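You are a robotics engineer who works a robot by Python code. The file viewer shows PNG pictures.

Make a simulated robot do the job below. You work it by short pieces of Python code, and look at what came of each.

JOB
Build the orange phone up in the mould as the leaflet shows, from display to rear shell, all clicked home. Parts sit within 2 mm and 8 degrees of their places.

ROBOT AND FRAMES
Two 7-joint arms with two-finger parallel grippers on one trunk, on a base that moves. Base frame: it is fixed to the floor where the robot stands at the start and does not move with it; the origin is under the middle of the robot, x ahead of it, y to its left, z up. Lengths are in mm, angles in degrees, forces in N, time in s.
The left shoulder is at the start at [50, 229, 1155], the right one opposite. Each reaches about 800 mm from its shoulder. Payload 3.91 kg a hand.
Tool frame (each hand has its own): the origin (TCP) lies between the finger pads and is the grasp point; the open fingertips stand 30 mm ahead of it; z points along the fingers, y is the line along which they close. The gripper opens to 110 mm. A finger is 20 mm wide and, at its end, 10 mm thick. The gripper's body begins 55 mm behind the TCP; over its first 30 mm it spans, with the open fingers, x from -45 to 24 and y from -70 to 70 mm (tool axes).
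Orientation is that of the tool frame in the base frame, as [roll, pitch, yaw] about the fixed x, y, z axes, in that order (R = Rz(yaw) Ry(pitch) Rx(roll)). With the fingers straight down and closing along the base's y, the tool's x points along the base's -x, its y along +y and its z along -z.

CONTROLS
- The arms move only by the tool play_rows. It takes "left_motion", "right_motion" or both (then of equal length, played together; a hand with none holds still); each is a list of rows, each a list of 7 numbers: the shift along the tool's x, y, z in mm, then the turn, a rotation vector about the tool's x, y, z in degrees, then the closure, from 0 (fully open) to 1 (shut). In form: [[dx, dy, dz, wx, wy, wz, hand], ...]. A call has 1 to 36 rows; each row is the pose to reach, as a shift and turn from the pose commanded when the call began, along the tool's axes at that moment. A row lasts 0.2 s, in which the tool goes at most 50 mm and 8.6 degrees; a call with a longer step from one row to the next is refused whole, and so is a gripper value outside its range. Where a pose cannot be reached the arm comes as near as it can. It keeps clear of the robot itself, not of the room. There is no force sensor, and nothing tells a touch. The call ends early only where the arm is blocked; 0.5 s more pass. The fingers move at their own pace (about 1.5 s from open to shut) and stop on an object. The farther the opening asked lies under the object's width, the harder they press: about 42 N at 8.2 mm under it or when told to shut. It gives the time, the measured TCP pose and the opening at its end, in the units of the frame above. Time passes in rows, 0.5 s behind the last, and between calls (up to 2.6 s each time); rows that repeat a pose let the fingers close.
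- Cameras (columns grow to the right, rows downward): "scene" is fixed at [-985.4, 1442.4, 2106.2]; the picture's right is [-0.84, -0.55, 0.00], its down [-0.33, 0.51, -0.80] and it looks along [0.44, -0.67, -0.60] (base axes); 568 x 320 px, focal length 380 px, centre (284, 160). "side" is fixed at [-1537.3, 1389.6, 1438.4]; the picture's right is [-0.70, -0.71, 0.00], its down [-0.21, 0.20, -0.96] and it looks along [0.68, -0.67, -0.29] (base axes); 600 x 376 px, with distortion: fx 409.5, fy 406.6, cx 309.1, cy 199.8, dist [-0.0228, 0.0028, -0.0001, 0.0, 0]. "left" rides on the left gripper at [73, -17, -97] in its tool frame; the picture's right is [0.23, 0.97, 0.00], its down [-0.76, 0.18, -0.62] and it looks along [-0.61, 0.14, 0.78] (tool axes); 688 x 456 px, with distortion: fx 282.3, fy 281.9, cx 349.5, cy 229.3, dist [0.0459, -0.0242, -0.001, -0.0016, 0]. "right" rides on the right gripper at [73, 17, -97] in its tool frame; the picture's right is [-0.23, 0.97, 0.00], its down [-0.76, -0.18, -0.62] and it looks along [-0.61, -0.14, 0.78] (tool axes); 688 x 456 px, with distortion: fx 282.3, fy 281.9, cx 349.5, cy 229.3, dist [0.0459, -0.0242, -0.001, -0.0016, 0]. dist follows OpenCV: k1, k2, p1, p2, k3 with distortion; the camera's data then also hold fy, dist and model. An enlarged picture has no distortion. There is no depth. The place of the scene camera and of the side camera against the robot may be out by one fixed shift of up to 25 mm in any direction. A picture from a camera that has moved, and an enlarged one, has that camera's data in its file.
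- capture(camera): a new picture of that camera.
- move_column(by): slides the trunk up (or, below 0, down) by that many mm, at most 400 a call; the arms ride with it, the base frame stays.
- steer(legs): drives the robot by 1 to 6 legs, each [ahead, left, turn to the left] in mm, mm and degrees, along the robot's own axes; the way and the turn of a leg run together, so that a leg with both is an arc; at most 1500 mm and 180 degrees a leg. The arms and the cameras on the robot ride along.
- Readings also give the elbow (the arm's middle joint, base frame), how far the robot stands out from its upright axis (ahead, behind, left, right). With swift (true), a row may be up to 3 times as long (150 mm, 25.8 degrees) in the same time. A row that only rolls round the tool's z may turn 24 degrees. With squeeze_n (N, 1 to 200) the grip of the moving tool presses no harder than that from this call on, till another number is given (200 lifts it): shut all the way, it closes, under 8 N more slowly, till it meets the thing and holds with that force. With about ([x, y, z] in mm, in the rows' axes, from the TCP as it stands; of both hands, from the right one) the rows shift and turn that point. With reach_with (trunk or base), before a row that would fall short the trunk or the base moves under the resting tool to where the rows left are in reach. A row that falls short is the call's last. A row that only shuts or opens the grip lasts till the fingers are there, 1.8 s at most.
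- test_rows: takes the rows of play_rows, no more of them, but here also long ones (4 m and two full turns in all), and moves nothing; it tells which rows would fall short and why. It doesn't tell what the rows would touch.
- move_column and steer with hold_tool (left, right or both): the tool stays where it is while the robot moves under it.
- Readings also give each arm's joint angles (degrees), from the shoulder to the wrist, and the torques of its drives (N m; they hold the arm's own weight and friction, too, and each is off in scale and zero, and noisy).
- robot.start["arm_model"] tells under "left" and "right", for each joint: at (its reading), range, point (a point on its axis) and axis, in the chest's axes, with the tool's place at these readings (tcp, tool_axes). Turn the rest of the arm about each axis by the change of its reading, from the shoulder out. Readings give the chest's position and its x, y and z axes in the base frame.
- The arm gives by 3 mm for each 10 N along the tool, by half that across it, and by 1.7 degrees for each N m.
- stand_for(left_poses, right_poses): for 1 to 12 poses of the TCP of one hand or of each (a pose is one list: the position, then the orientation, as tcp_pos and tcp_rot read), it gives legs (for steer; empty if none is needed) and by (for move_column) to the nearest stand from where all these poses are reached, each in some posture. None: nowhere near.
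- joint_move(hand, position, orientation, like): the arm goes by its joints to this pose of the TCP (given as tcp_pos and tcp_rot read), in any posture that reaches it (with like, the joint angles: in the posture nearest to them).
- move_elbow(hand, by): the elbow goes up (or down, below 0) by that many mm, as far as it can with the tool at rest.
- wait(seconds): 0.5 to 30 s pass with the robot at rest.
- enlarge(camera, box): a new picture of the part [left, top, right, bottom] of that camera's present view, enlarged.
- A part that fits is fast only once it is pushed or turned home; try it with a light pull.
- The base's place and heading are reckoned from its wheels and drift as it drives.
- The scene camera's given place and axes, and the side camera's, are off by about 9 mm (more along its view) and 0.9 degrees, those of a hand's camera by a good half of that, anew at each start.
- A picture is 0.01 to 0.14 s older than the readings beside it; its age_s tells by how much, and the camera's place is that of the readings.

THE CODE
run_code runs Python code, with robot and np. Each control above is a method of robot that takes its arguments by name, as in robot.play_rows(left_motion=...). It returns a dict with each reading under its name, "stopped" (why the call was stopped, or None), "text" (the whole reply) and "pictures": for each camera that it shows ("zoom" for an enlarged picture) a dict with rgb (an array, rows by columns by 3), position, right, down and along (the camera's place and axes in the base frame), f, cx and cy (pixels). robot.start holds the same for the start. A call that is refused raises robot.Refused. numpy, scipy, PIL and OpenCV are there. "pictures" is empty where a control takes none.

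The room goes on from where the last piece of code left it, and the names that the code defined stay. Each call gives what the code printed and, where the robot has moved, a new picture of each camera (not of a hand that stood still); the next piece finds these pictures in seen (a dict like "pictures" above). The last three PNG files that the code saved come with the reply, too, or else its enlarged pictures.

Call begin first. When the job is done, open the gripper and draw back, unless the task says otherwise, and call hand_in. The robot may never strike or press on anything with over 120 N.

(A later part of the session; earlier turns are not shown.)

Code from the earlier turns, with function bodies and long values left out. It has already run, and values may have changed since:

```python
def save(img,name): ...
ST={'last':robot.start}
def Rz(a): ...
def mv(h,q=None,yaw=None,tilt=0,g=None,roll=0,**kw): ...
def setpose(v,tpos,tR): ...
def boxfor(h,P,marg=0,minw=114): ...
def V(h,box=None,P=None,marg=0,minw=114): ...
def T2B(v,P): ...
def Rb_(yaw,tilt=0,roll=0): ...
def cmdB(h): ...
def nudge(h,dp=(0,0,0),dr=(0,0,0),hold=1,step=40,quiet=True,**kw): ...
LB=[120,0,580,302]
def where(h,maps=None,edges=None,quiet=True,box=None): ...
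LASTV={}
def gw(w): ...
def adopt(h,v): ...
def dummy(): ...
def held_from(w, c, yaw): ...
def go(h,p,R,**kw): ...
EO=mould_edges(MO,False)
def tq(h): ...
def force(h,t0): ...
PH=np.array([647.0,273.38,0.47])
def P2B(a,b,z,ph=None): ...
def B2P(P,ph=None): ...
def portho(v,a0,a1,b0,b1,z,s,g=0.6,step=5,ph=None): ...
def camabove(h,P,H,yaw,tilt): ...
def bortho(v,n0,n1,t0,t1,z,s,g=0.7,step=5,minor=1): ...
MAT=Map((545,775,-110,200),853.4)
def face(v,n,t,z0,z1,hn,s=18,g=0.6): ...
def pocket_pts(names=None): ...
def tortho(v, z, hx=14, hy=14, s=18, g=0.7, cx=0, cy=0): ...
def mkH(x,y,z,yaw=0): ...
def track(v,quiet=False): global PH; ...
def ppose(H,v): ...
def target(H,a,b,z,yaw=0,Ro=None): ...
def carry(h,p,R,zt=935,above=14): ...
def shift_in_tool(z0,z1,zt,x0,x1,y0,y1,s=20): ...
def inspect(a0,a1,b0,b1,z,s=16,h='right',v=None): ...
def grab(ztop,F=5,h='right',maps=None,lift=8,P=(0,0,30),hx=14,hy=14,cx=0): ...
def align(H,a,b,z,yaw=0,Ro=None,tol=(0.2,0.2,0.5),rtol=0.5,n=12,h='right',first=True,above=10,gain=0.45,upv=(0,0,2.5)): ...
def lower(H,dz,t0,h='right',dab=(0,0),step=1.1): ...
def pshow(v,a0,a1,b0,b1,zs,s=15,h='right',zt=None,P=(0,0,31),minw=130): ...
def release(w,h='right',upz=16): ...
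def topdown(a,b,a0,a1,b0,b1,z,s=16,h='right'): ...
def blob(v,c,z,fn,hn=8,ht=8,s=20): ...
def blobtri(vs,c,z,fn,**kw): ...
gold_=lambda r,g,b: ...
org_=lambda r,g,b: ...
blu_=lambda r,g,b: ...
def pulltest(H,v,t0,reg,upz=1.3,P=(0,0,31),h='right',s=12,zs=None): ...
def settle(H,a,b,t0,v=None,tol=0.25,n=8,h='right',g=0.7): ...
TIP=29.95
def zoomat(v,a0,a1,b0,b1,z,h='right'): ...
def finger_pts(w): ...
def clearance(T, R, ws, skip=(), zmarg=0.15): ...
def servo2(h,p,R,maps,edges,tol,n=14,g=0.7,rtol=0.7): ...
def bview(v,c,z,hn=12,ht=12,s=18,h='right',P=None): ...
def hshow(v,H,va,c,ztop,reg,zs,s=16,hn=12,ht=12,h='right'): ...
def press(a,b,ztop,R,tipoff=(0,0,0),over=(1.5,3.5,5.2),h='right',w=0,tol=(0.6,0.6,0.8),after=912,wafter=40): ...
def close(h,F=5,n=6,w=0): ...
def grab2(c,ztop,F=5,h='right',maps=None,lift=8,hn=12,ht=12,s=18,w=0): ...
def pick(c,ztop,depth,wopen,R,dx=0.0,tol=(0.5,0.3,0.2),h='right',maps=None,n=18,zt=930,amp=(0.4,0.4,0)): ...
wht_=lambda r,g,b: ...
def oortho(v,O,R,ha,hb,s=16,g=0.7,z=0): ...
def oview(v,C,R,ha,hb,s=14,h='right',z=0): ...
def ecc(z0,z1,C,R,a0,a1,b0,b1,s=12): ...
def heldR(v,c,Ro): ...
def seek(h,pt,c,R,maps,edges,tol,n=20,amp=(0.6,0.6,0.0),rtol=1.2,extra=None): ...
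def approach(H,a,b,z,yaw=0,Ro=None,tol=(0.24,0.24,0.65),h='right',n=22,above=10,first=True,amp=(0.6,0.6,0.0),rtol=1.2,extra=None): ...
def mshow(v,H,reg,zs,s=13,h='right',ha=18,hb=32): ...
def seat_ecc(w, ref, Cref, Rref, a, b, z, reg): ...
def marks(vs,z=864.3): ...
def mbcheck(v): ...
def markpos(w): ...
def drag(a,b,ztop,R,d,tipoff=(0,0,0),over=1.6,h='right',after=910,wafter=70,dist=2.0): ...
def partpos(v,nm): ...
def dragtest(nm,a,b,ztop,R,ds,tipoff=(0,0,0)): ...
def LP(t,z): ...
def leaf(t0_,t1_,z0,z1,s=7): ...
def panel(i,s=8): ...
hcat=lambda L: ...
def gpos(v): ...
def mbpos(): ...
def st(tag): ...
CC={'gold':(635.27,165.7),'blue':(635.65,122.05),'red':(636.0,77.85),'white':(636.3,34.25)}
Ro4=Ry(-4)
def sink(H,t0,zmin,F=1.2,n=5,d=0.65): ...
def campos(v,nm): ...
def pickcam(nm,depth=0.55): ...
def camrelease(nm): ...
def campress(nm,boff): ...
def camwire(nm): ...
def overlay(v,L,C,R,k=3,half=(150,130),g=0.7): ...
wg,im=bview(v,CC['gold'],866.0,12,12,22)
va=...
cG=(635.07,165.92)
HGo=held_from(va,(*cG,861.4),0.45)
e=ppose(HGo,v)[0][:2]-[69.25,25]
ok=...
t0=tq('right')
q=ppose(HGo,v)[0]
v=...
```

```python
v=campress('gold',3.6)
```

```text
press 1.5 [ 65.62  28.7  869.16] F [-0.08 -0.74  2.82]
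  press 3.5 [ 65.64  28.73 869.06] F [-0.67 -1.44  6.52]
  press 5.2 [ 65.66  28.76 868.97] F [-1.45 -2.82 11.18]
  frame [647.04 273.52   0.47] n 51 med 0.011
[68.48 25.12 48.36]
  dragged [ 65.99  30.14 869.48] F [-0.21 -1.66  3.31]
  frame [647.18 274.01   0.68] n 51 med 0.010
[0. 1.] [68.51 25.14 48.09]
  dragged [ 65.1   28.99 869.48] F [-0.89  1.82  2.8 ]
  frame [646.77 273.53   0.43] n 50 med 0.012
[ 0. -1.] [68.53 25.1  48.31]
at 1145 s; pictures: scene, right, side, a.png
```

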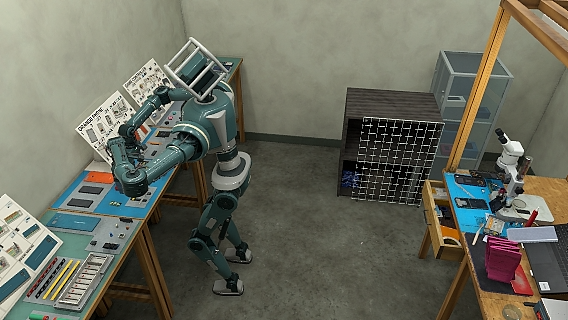

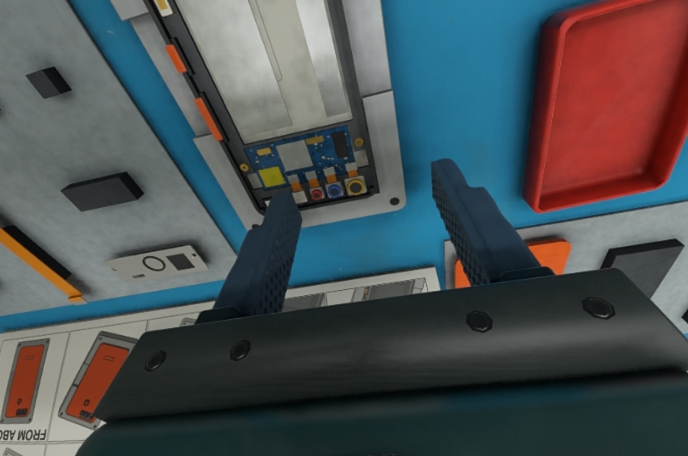

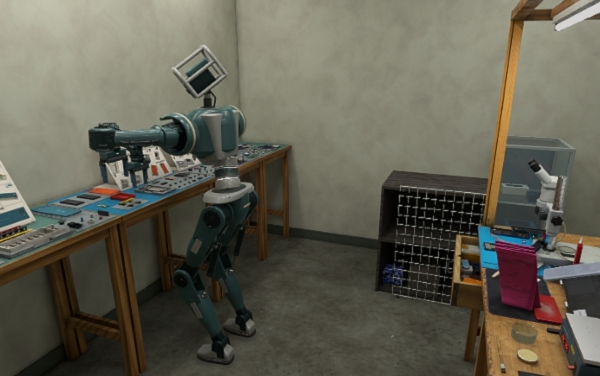

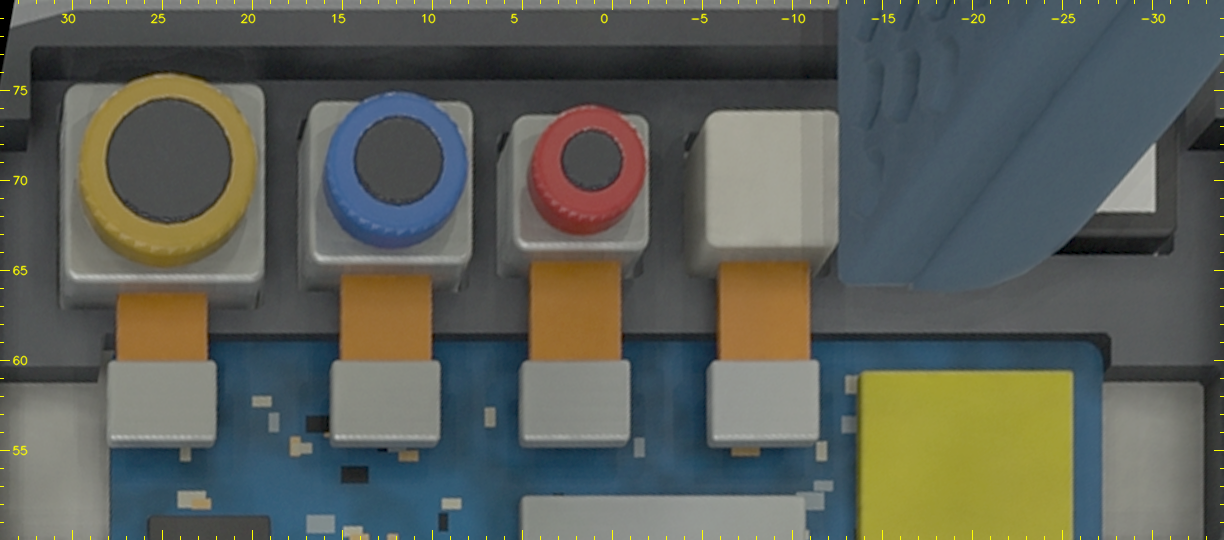

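```python
SVW={}
def shot(tag,q,yaw,tilt,targets,g=100,roll=0):
    mv('right',q,yaw,tilt,g=gw(g),roll=roll,hold=2,quiet=True); v=where('right',[MAT],[]); adopt('right',v)
    for k_,P_ in targets.items():
        w=V('right',P=P_); setpose(w,v['T'],v['TR']); SVW[tag,k_]=w
    print(tag,v['ok'],v['T'],v['pos'])
    return v
bx=lambda n0,n1,t0_,t1_,z=863:[(n,t,z) for n in (n0,n1) for t in (t0_,t1_)]
FT={'fn':bx(668,700,45,72),'fm':bx(700,745,45,72),'ff':bx(745,780,45,72)}
go('right',cmdB('right')[0]+[0,0,35],cmdB('right')[1],quiet=True)
shot('top',(735,56,950),13,-24,FT) if False else None
print(camabove('right',(700,59,862),175,13,-12))
v=shot('top',(745,59,935),13,-12,FT)
save(np.hstack([bortho(SVW['top','fn'],666,702,45,73,863,14),bortho(SVW['top','ff'],744,780,45,73,863,14)]),'a.png')
```

```text
[756.45  59.76 926.71]
top True [744.45  60.1  932.54] [ 688.07   59.01 1042.86]
at 1148 s; pictures: scene, right, side, a.png
```

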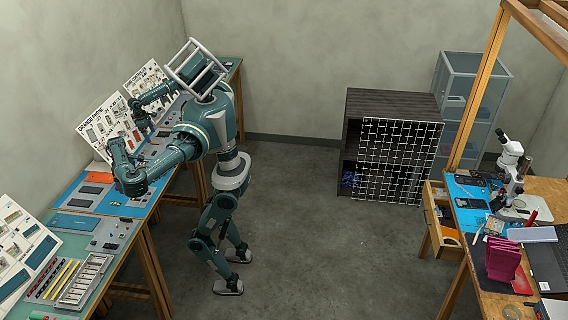

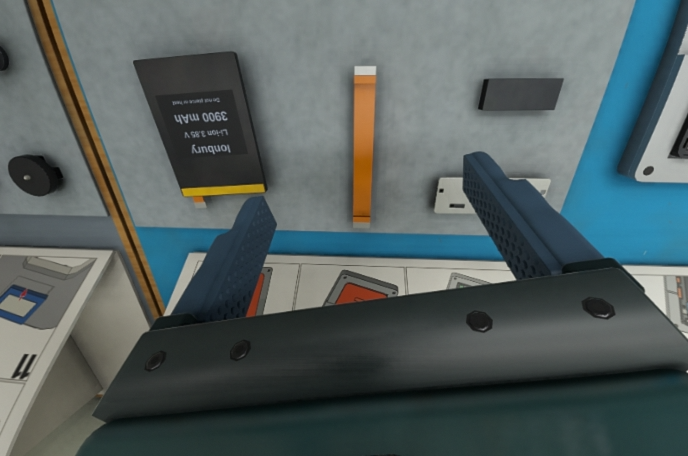

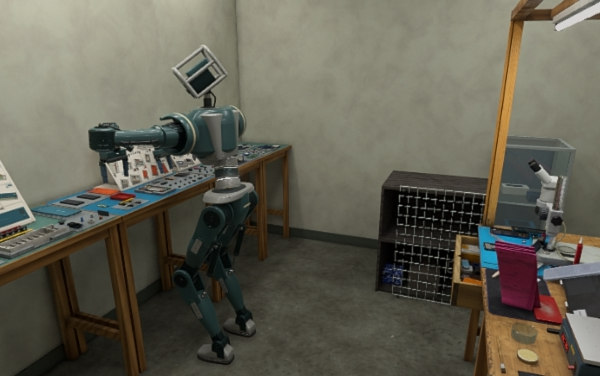

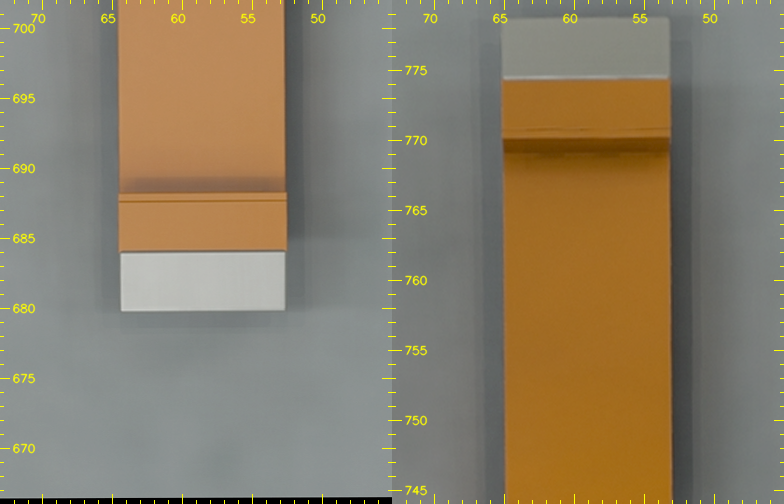

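```python
FT={'fn':bx(674,700,52,66),'fm':bx(700,755,52,66),'ff':bx(758,784,52,66),'bn':bx(675,720,-70,-5),'bf':bx(745,785,-70,-5)}
mv('right',(712,90,960),0,0,quiet=True)
v=shot('side',(712,75,915),-90,25,FT)
save(np.vstack([np.hstack([face(SVW['side','ff'],771,65.1,856,872,12,s=26),face(SVW['side','fn'],687,64.5,856,872,12,s=26)]),face(SVW['side','fm'],728,64.8,852,870,39,s=16)]),'a.png')
```

```text
side True [711.87  73.76 915.95] [724.37 184.14 970.82]
at 1152 s; pictures: scene, right, side, a.png
```

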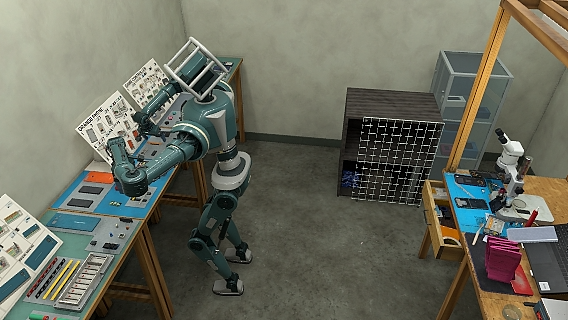

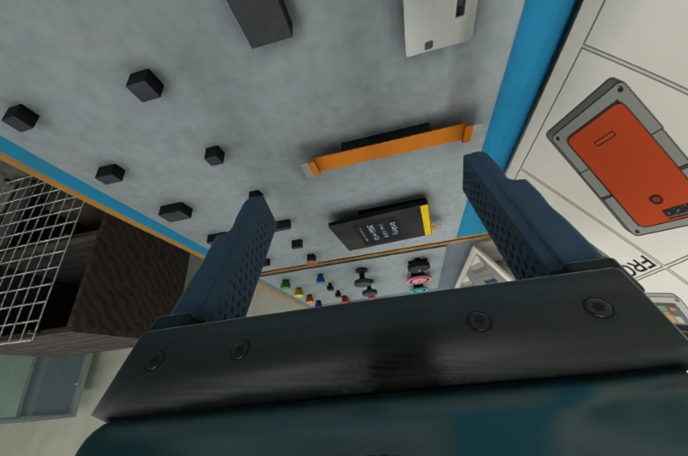

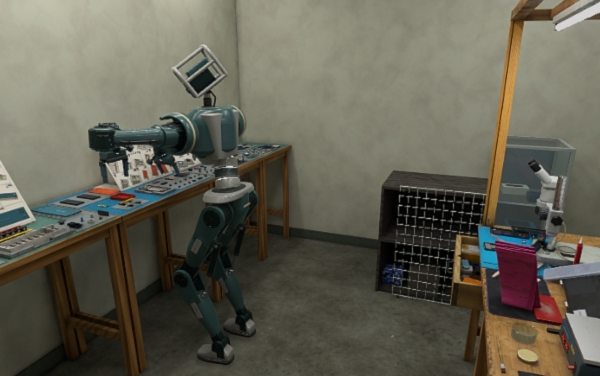

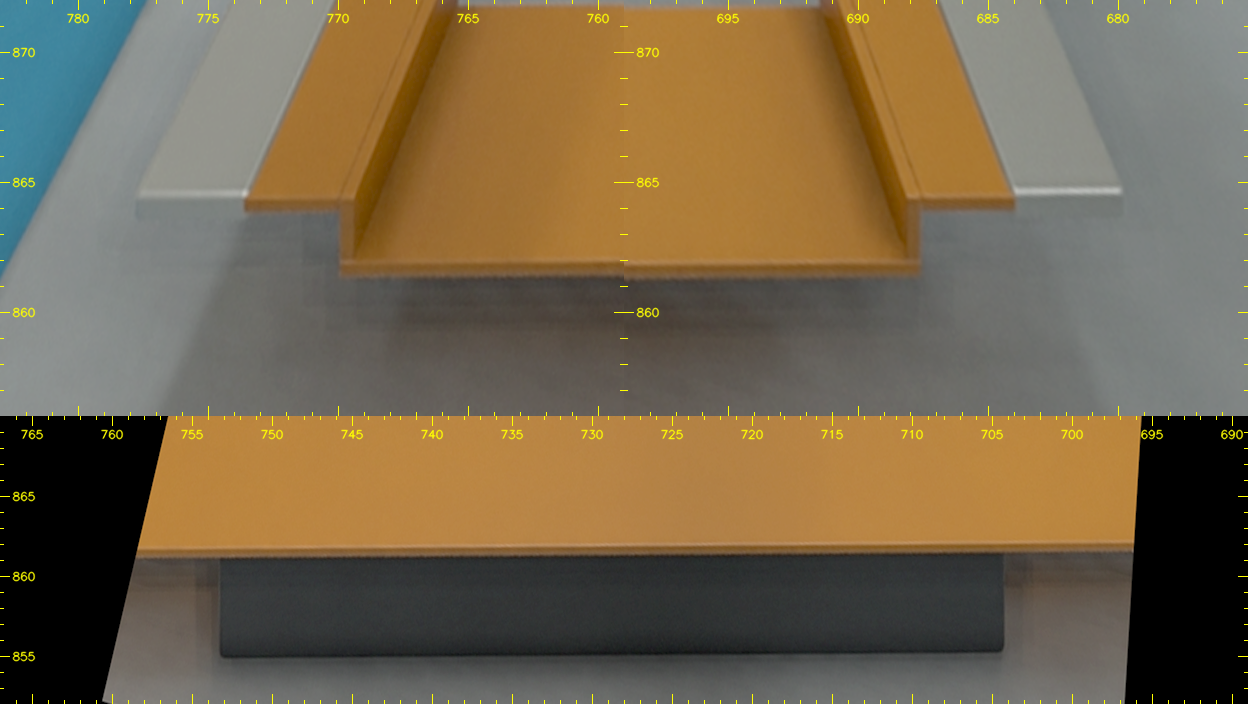

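```python
cF=(728.8,58.83)
mv('right',(712,70,950),-90,0,g=gw(19),quiet=True)
v=pick(cF,861.9,1.15,19,Rb_(0.42,0),dx=0,tol=(0.7,0.3,0.22),n=24)
w=V('right',P=bx(676,745,50,68)); setpose(w,v['T'],v['TR']); wF0=w
save(np.hstack([bortho(w,676,746,44,74,861.9,13),bortho(w,676,746,44,74,864.7,13)]),'a.png')
```

```text
hover [729.28  58.3  896.63] e [-0.48  0.38  0.07] [-0.11  0.19  0.11] w 18.9
  at 8 [728.66  58.45 890.85] e [ 0.36  0.07 -0.15] [-0.31 -0.41 -0.21] depth 1.00
at 1164 s; pictures: scene, right, side, a.png
```

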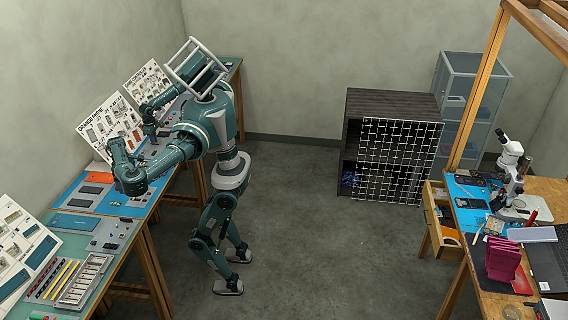

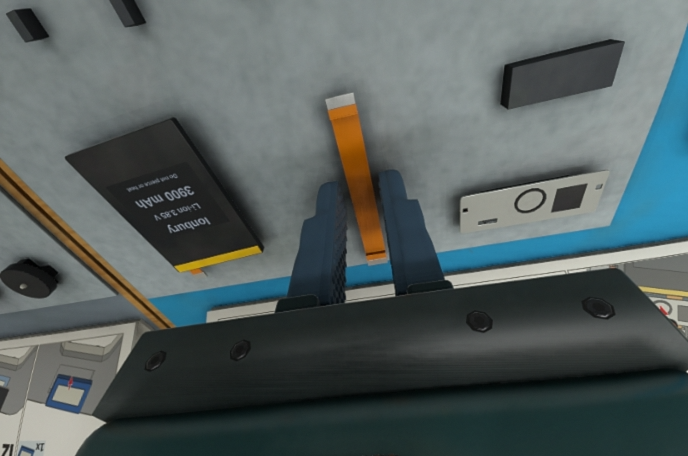

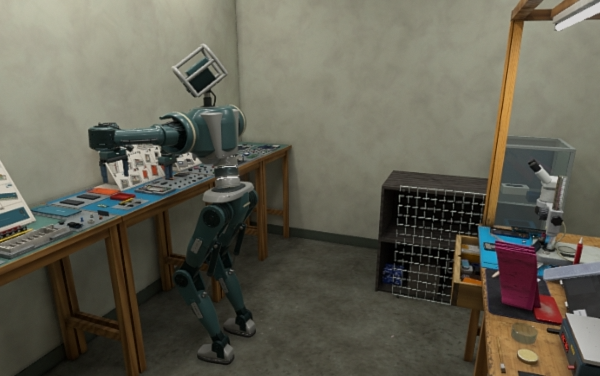

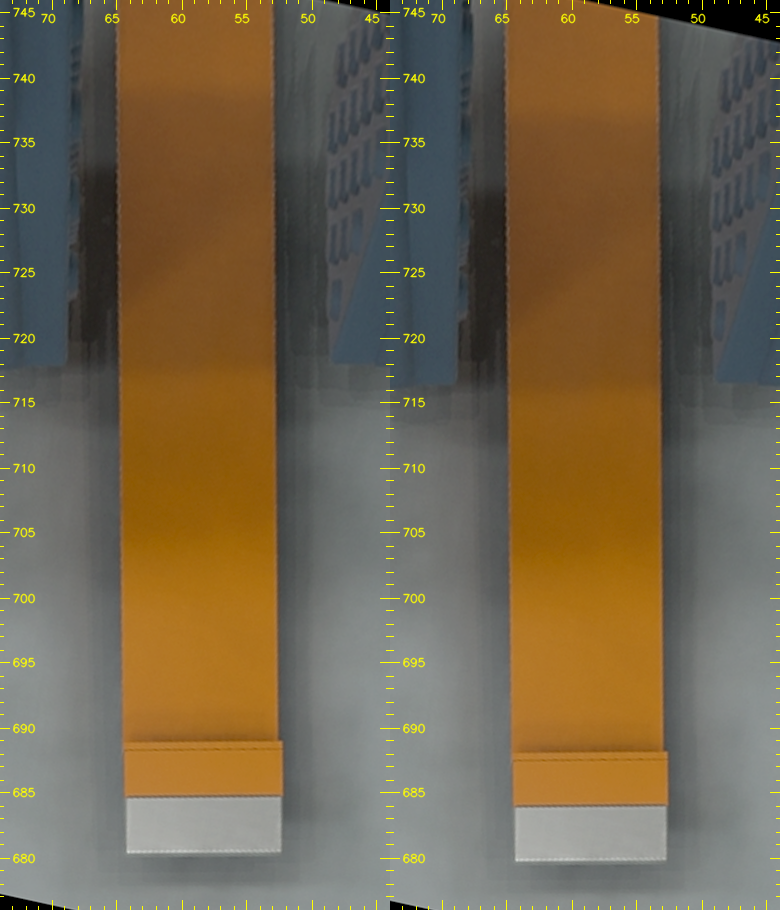

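```python
def flexviews(v_,boxes=None):
    boxes=boxes or [boxfor('right',bx(676,692,50,68)),boxfor('right',bx(765,781,50,68))]
    ws=[V('right',b_) for b_ in boxes]
    for w in ws: setpose(w,v_['T'],v_['TR'])
    return ws,boxes
def flexpic(ws): return np.vstack([bortho(ws[1],766,782,49,69,864.7,18),bortho(ws[0],676,692,49,69,864.7,18)])
w0s,_=flexviews(v)
close('right',4); va=where('right',[MAT],[]); w1s,FBX=flexviews(va)
nudge('right',(0,0,8),step=2.0); w2s,_=flexviews(va,FBX)
print(va['T'],ST['last']['right_grip_width'])
save(np.hstack([flexpic(w) for w in (w0s,w1s,w2s)]),'a.png')
```

```text
closed w 11.4
[728.71  58.31 890.75] 11.4
at 1168 s; pictures: scene, right, side, a.png
```

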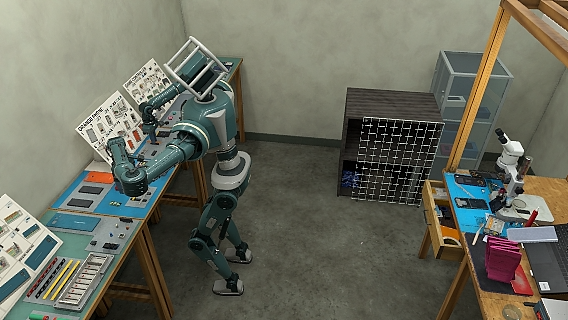

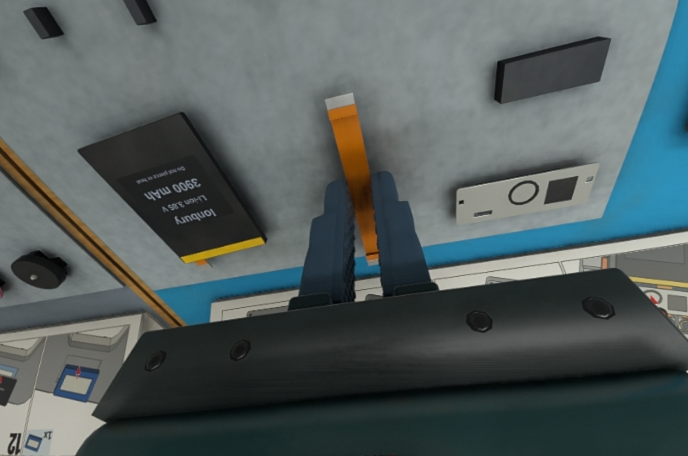

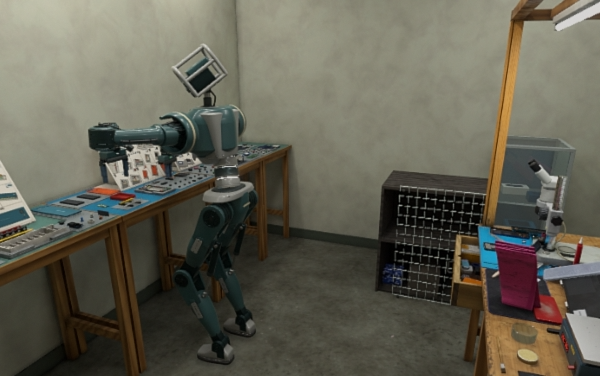

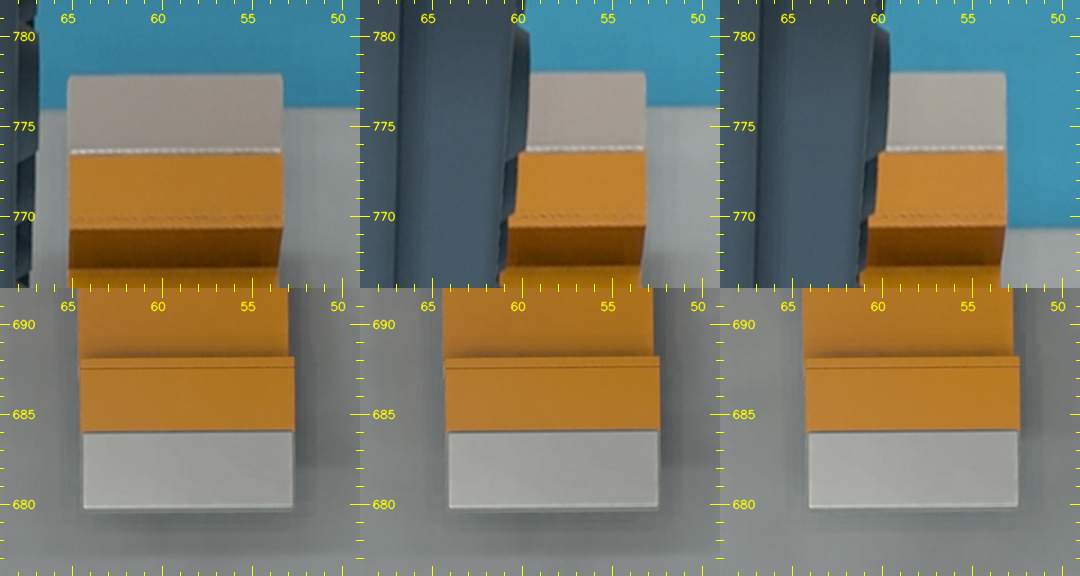

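```python
HX=held_from(va,(728.85,58.67,861.4),0.51); print(HX[0])
v,ok=approach(HX,-7.7,10.0,866.2,tol=(0.3,0.22,0.7),n=30,rtol=(1.0,0.4,0.3),amp=(0.6,0.3,0))
t0=tq('right')
def flexshow(v):
    z=ppose(HX,v)[0][2]
    w1=zoomat(v,28,46,0,20,867); w2=zoomat(v,-62,-44,0,20,866)
    save(np.vstack([np.hstack([portho(w1,28,46,-2,22,q,18) for q in (865.3,z+3.3)]),np.hstack([portho(w2,-62,-44,-2,22,q,18) for q in (865.3,z+3.3)])]),'a.png')
flexshow(v)
```

```text
[-0.33  0.22 29.35]
  frame [646.95 273.49   0.45] n 22 med 0.015
  aligned 7 [ -7.47  10.09 866.  ] [-0.1  -0.15 -0.06] PH [646.96 273.52   0.47]
at 1177 s; pictures: scene, right, side, a.png
```

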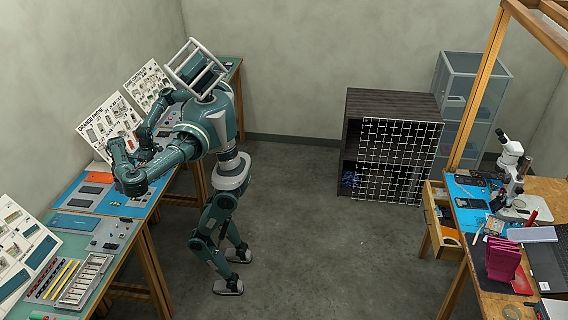

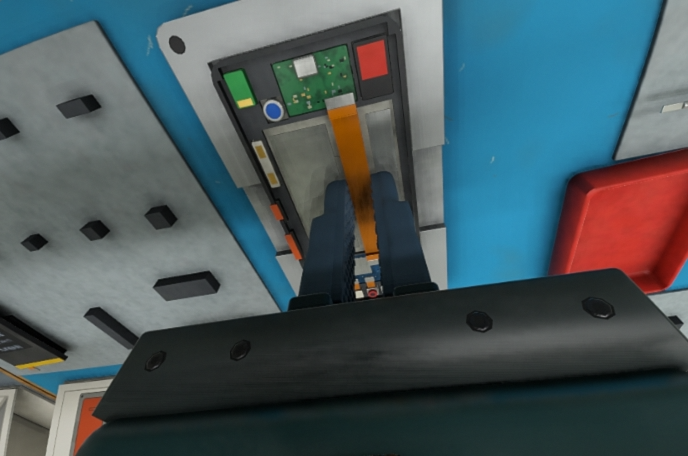

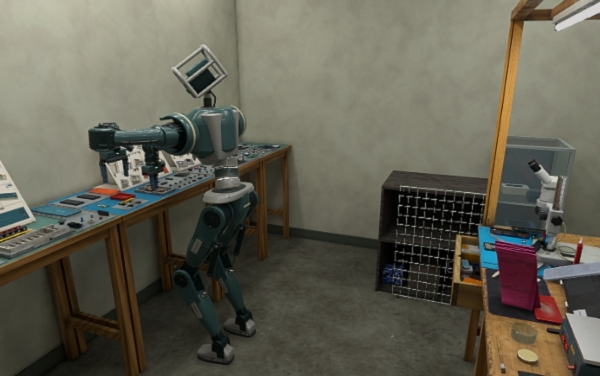

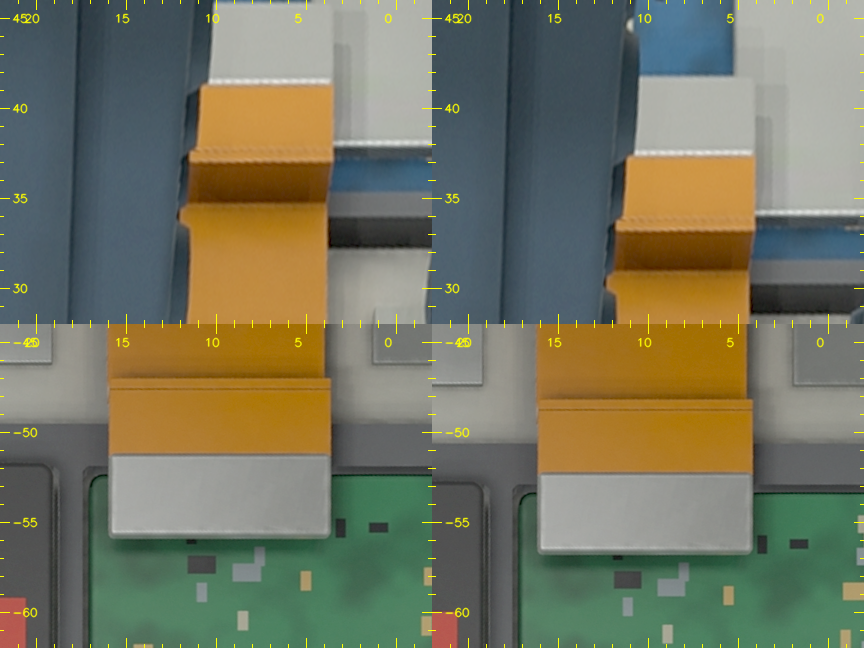

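```python
v=lower(HX,1.3,t0,dab=(-0.1,0))
v=sink(HX,t0,863.5,F=1.2,n=4,d=0.6); track(v); print(ppose(HX,v))
flexshow(v)
```

```text
lowered [ -7.52  10.25 865.09] [-0.31 -0.22  0.23] F [-0.02 -0.2   0.58]
  lowered [ -7.56  10.29 864.82] [-0.28 -0.27  0.23] F [-0.16 -0.68  2.54]
  frame [646.92 273.52   0.47] n 36 med 0.013
(array([ -7.53,  10.3 , 864.82]), array([-0.28, -0.27,  0.22]))
at 1178 s; pictures: scene, side, a.png
```

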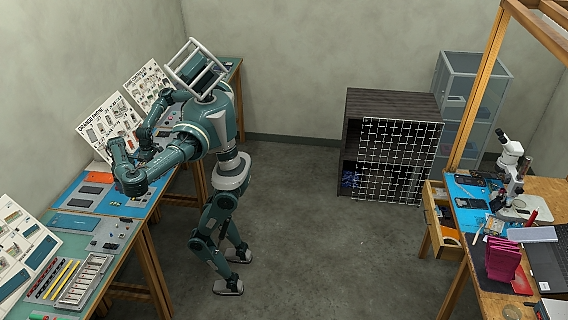

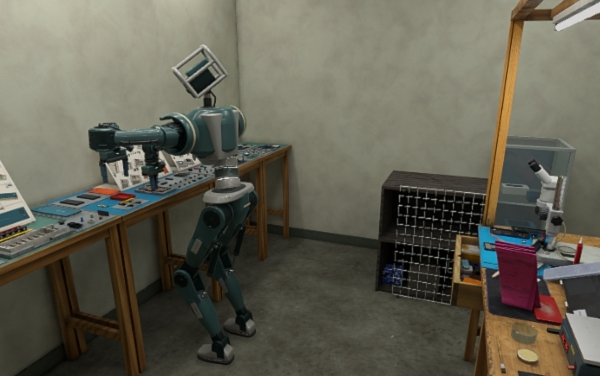

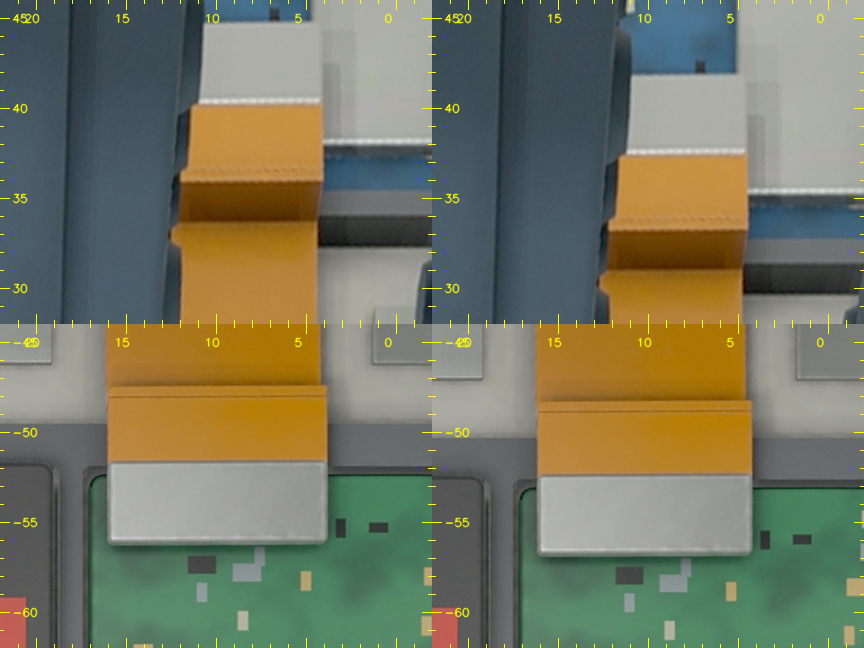

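```python
v=lower(HX,-0.6,t0,dab=(-0.1,-0.25)); q=ppose(HX,v)[0]
if abs(q[0]+7.7)<0.45 and abs(q[1]-10)<0.45:
    release(16.5)
    v=where('right',[MAT],EO); track(v)
    w1=zoomat(v,28,46,0,20,867); w2=zoomat(v,-62,-44,0,20,866)
    save(np.vstack([portho(w1,28,46,-2,22,866.57,20),portho(w2,-62,-44,-2,22,866.57,20)]),'a.png')
```

```text
lowered [ -8.06   9.37 864.86] [-0.34 -0.23  0.23] F [-0.33  0.48 -0.07]
at 1179 s; pictures: scene, side, 2426_zoom.png
```

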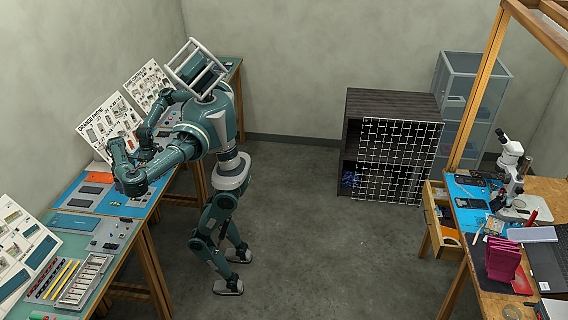

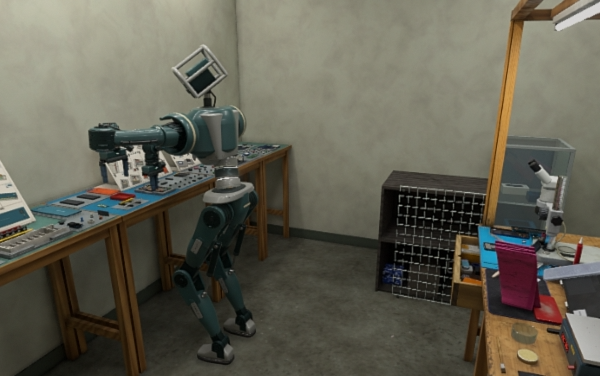

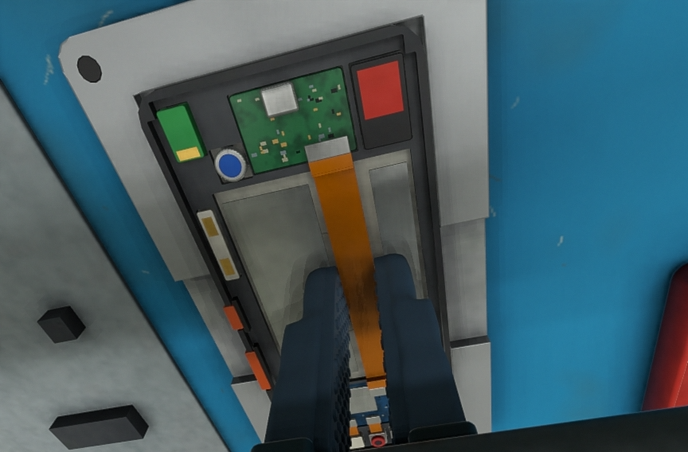

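```python
nudge('right',(0,0,1.0),step=1); v=where('right',[MAT],EO); track(v)
v,ok=approach(HX,-7.7,10.0,865.45,tol=(0.3,0.22,0.5),n=30,rtol=(1.0,0.45,0.3),amp=(0.6,0.3,0),first=False)
q=ppose(HX,v)[0]
if ok and abs(q[0]+7.7)<0.4 and abs(q[1]-10)<0.35:
    release(16.5)
    v=where('right',[MAT],EO); track(v)
    w1=zoomat(v,28,46,0,20,867); w2=zoomat(v,-62,-44,0,20,866)
    save(np.vstack([portho(w1,28,46,-2,22,866.57,20),portho(w2,-62,-44,-2,22,866.57,20)]),'a.png')
```

```text
frame [646.77 273.47   0.51] n 40 med 0.012
  aligned 18 [ -7.93   9.9  865.57] [-0.03  0.08  0.08] PH [646.92 273.46   0.48]
  frame [646.95 273.45   0.48] n 38 med 0.014
at 1191 s; pictures: scene, right, side, a.png
```

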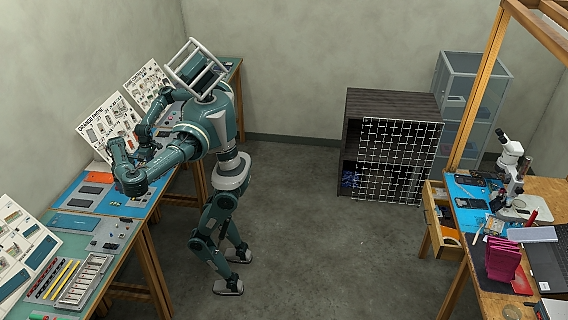

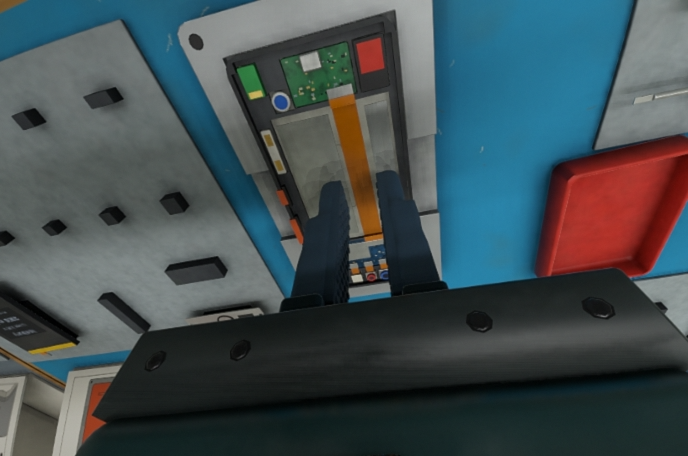

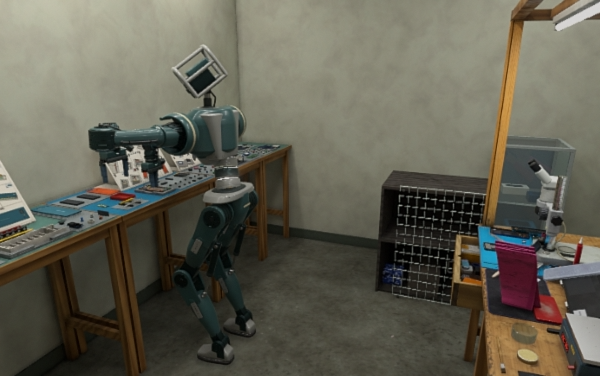

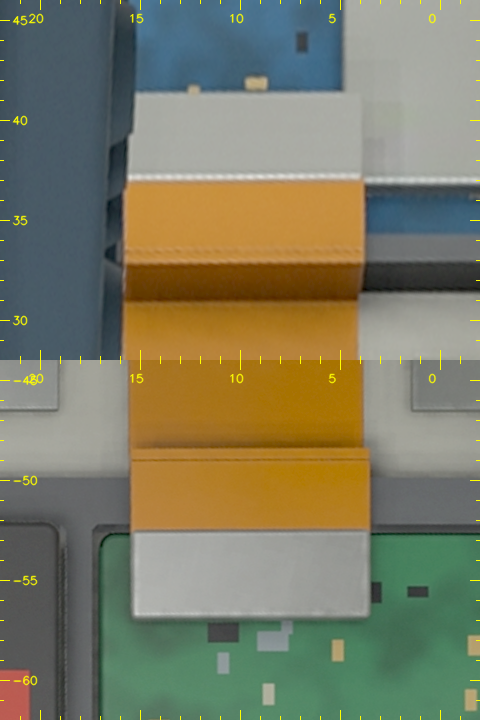

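```python
def flexpos(v):
    out=[]
    for a_ in (39.15,-54.55):
        w=zoomat(v,a_-6,a_+6,0,20,866.5)
        r_=blob(w,P2B(a_-np.sign(a_)*3.9,10,0)[:2],866.27,lambda r,g,b:(r>1.6*b)&(r>1.15*g),hn=1.2,ht=8); out+=[B2P(r_[0])[1],r_[1]]
    return np.array(out)
nudge('right',(0,0,20),step=10)
go('right',P2B(-7.7,7,930),Rb_(PH[2]-90,0),g=gw(86),quiet=True)
v=press(-7.7,7.0,866.57,Rb_(PH[2]-90,0),w=86,over=(1.5,3.5,5.5,7),wafter=None,after=915)
save(inspect(-62,48,-5,25,866.3,s=9,v=v),'a.png'); print(flexpos(v))
```

```text
press 1.5 [ -7.9    7.31 866.74] F [-0.44  0.23  4.28]
  press 3.5 [ -7.88   7.33 866.64] F [-0.27 -0.62  6.06]
  press 5.5 [ -7.88   7.33 866.59] F [-0.92 -1.69 10.76]
  press 7.0 [ -7.87   7.33 866.54] F [-1.37 -2.91 15.41]
  frame [647.07 273.84   0.59] n 75 med 0.059
[10.23 29.56  9.89 29.82]
at 1202 s; pictures: scene, right, side, a.png
```

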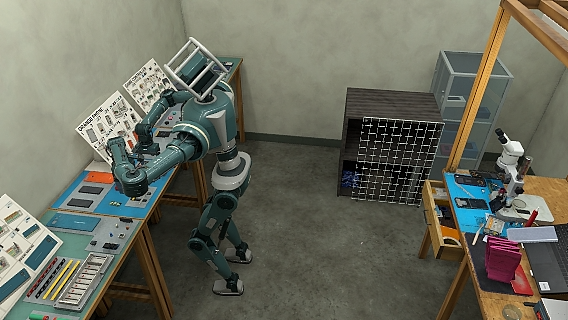

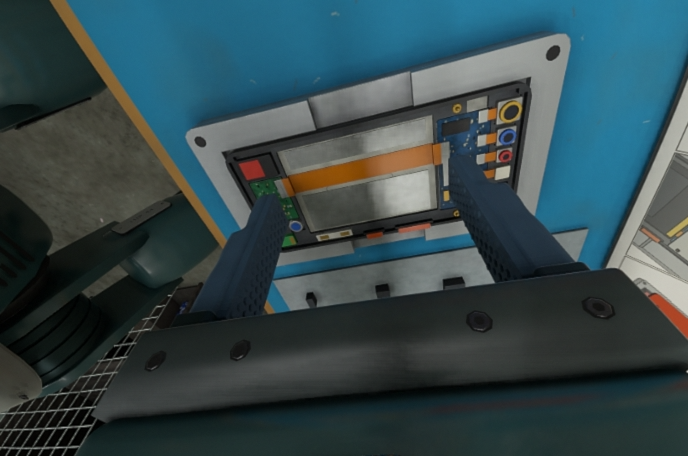

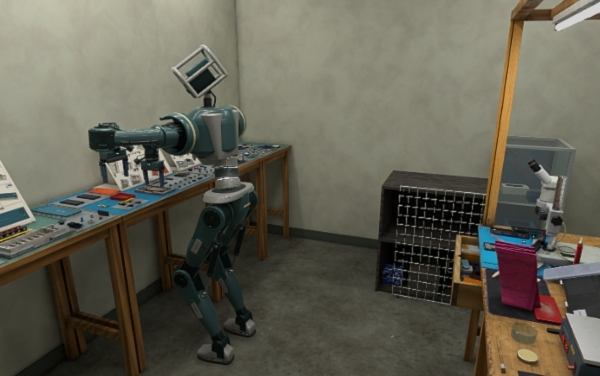

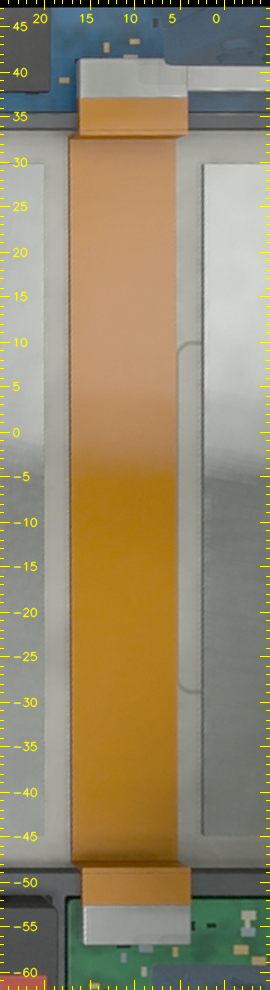

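```python
def drag2(a,b,ztop,R,d,w,over=1.3,dist=1.5,after=915,h='right',tipoff=(0,0,0)):
    pt=np.array([0,0,TIP])+tipoff; c=P2B(a,b,ztop+1.5); p=c-R@pt
    go(h,p+[0,0,6],R,g=gw(w),hold=3,quiet=True,squeeze_n=10)
    v=where(h,[MAT],EO); adopt(h,v); go(h,p,R,step=3,hold=1,quiet=True); t0=tq(h)
    nudge(h,(0,0,-1.5-over),step=1.2); v=where(h,[MAT],EO); q0=T2B(v,pt); nudge(h,np.r_[d,0]*dist,step=0.7)
    v=where(h,[MAT],EO); print('  dragged',B2P(T2B(v,pt)),'by',T2B(v,pt)-q0,'F',force(h,t0))
    nudge(h,(0,0,over+2.5),step=5); nudge(h,(0,0,after-cmdB(h)[0][2]),step=8)
    v=where(h,[MAT],EO); track(v); adopt(h,v); return v
print(markpos(zoomat(v,32,66,-35,35,864.3)))
for d in ((0,-1),(0,1)):
    v=drag2(-7.7,6.0,866.7,Rb_(PH[2]-90,0),np.array(d,float),86,dist=1.6); print(d,flexpos(v),markpos(zoomat(v,32,66,-35,35,864.3)))
dummy()
```

```text
[ 49.96  11.36  42.81 -24.44]
  dragged [ -7.63   5.35 866.81] by [-0.12 -0.52  0.  ] F [1.68 2.51 2.21]
  frame [647.01 273.62   0.5 ] n 56 med 0.042
(0, -1) [10.21 29.63  9.85 29.82] [ 49.97  11.33  42.63 -24.52]
  dragged [ -7.03   7.57 866.74] by [-0.36  0.82 -0.03] F [-0.54 -2.    5.14]
  frame [646.67 274.39   0.48] n 75 med 0.063
(0, 1) [10.21 29.65  9.88 29.84] [ 49.95  11.37  44.32 -24.63]
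at 1212 s; pictures: scene, side
```

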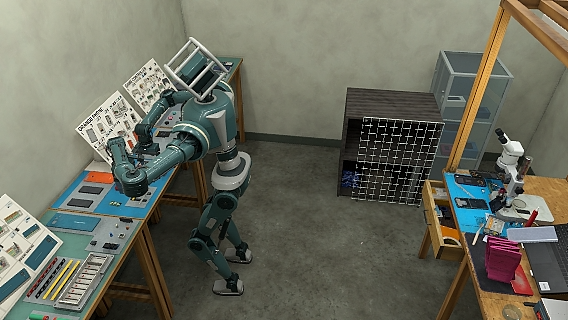

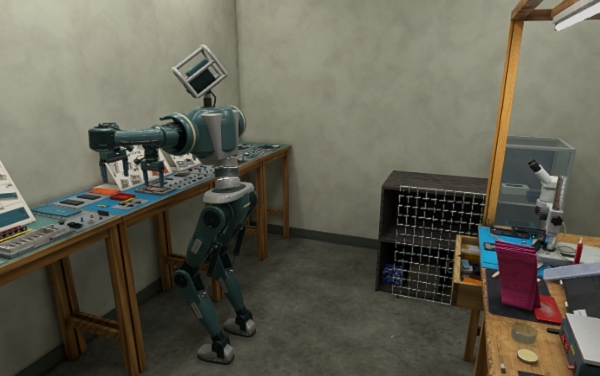

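```python
v=drag2(-7.7,3.0,866.7,Rb_(PH[2]-90,0),np.array((0,1.)),86,dist=3.5,over=1.0); print(flexpos(v))
go('right',cmdB('right')[0]+[0,0,20],cmdB('right')[1],quiet=True)
mv('right',(690,275,935),13,-12,g=gw(90),quiet=True)
im=topdown(-7.7,10,-62,48,-32,36,865,s=9); v=LASTV['right']; print(flexpos(v)); save(im,'a.png')
```

```text
dragged [ -7.9    5.05 866.78] by [0.18 1.58 0.01] F [ 0.31 -2.5   2.24]
  frame [646.8  274.33   0.47] n 74 med 0.058
[10.23 29.54  9.89 29.85]
  frame [646.76 274.22   0.49] n 60 med 0.051
Traceback (most recent call last):
  File "code196", line 5, in <module>
    im=topdown(-7.7,10,-62,48,-32,36,865,s=9); v=LASTV['right']; print(flexpos(v)); save(im,'a.png')
                                                                       ~~~~~~~^^^
  File "code194", line 6, in flexpos
    r_=blob(w,P2B(a_-np.sign(a_)*3.9,10,0)[:2],866.27,lambda r,g,b:(r>1.6*b)&(r>1.15*g),hn=1.2,ht=8); out+=[B2P(r_[0])[1],r_[1]]
                                                                                                                ~~^^^
TypeError: 'NoneType' object is not subscriptable
at 1223 s; pictures: scene, right, side, 2538_zoom.png, 2539_zoom.png, 2540_zoom.png
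```

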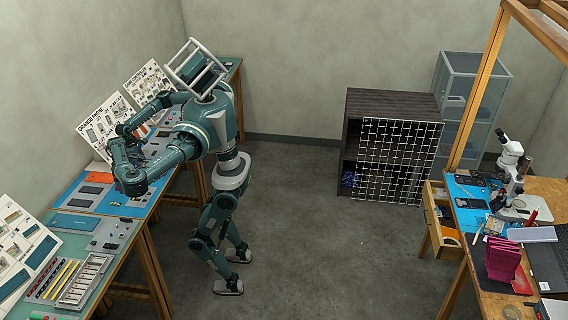

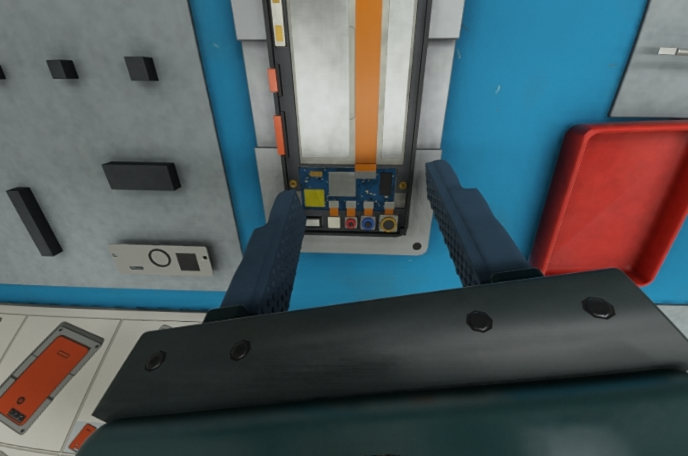

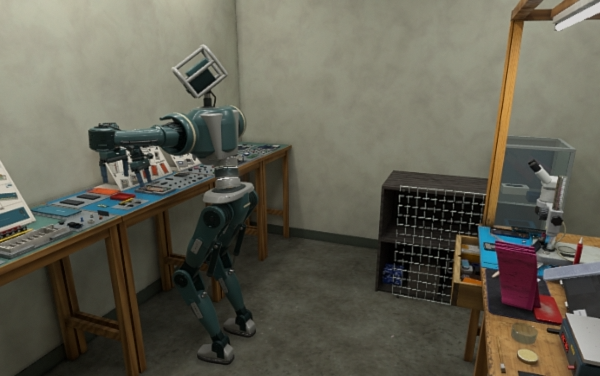

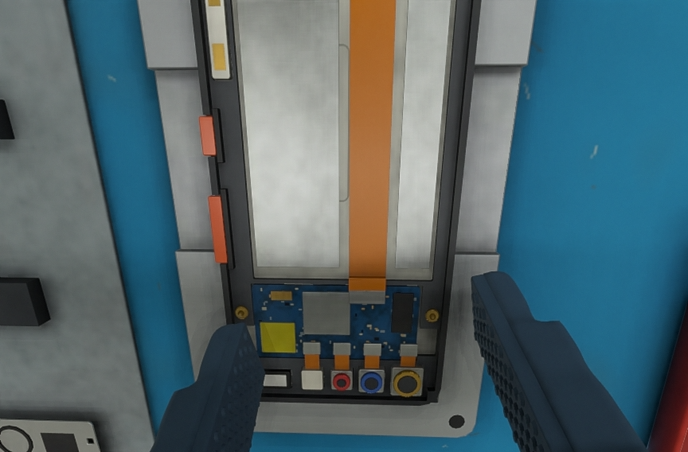

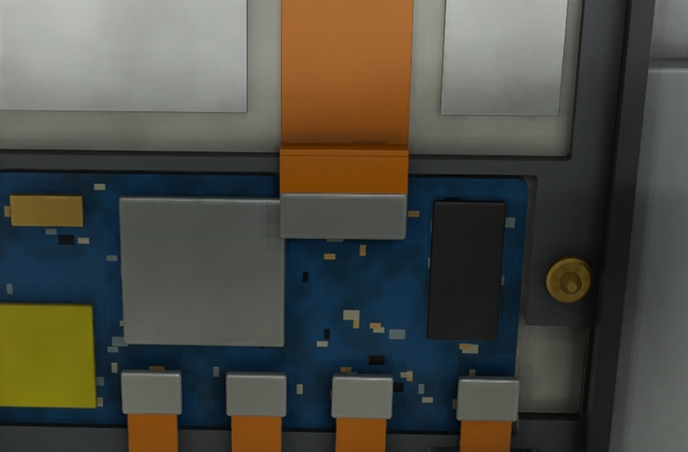

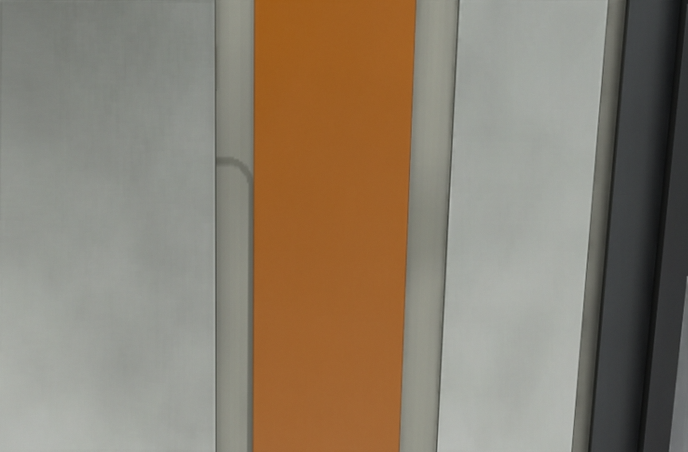

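```python
print(LB)
save(im,'a.png')
```

```text
[120, 0, 580, 302]
at 1223 s; pictures: a.png
```

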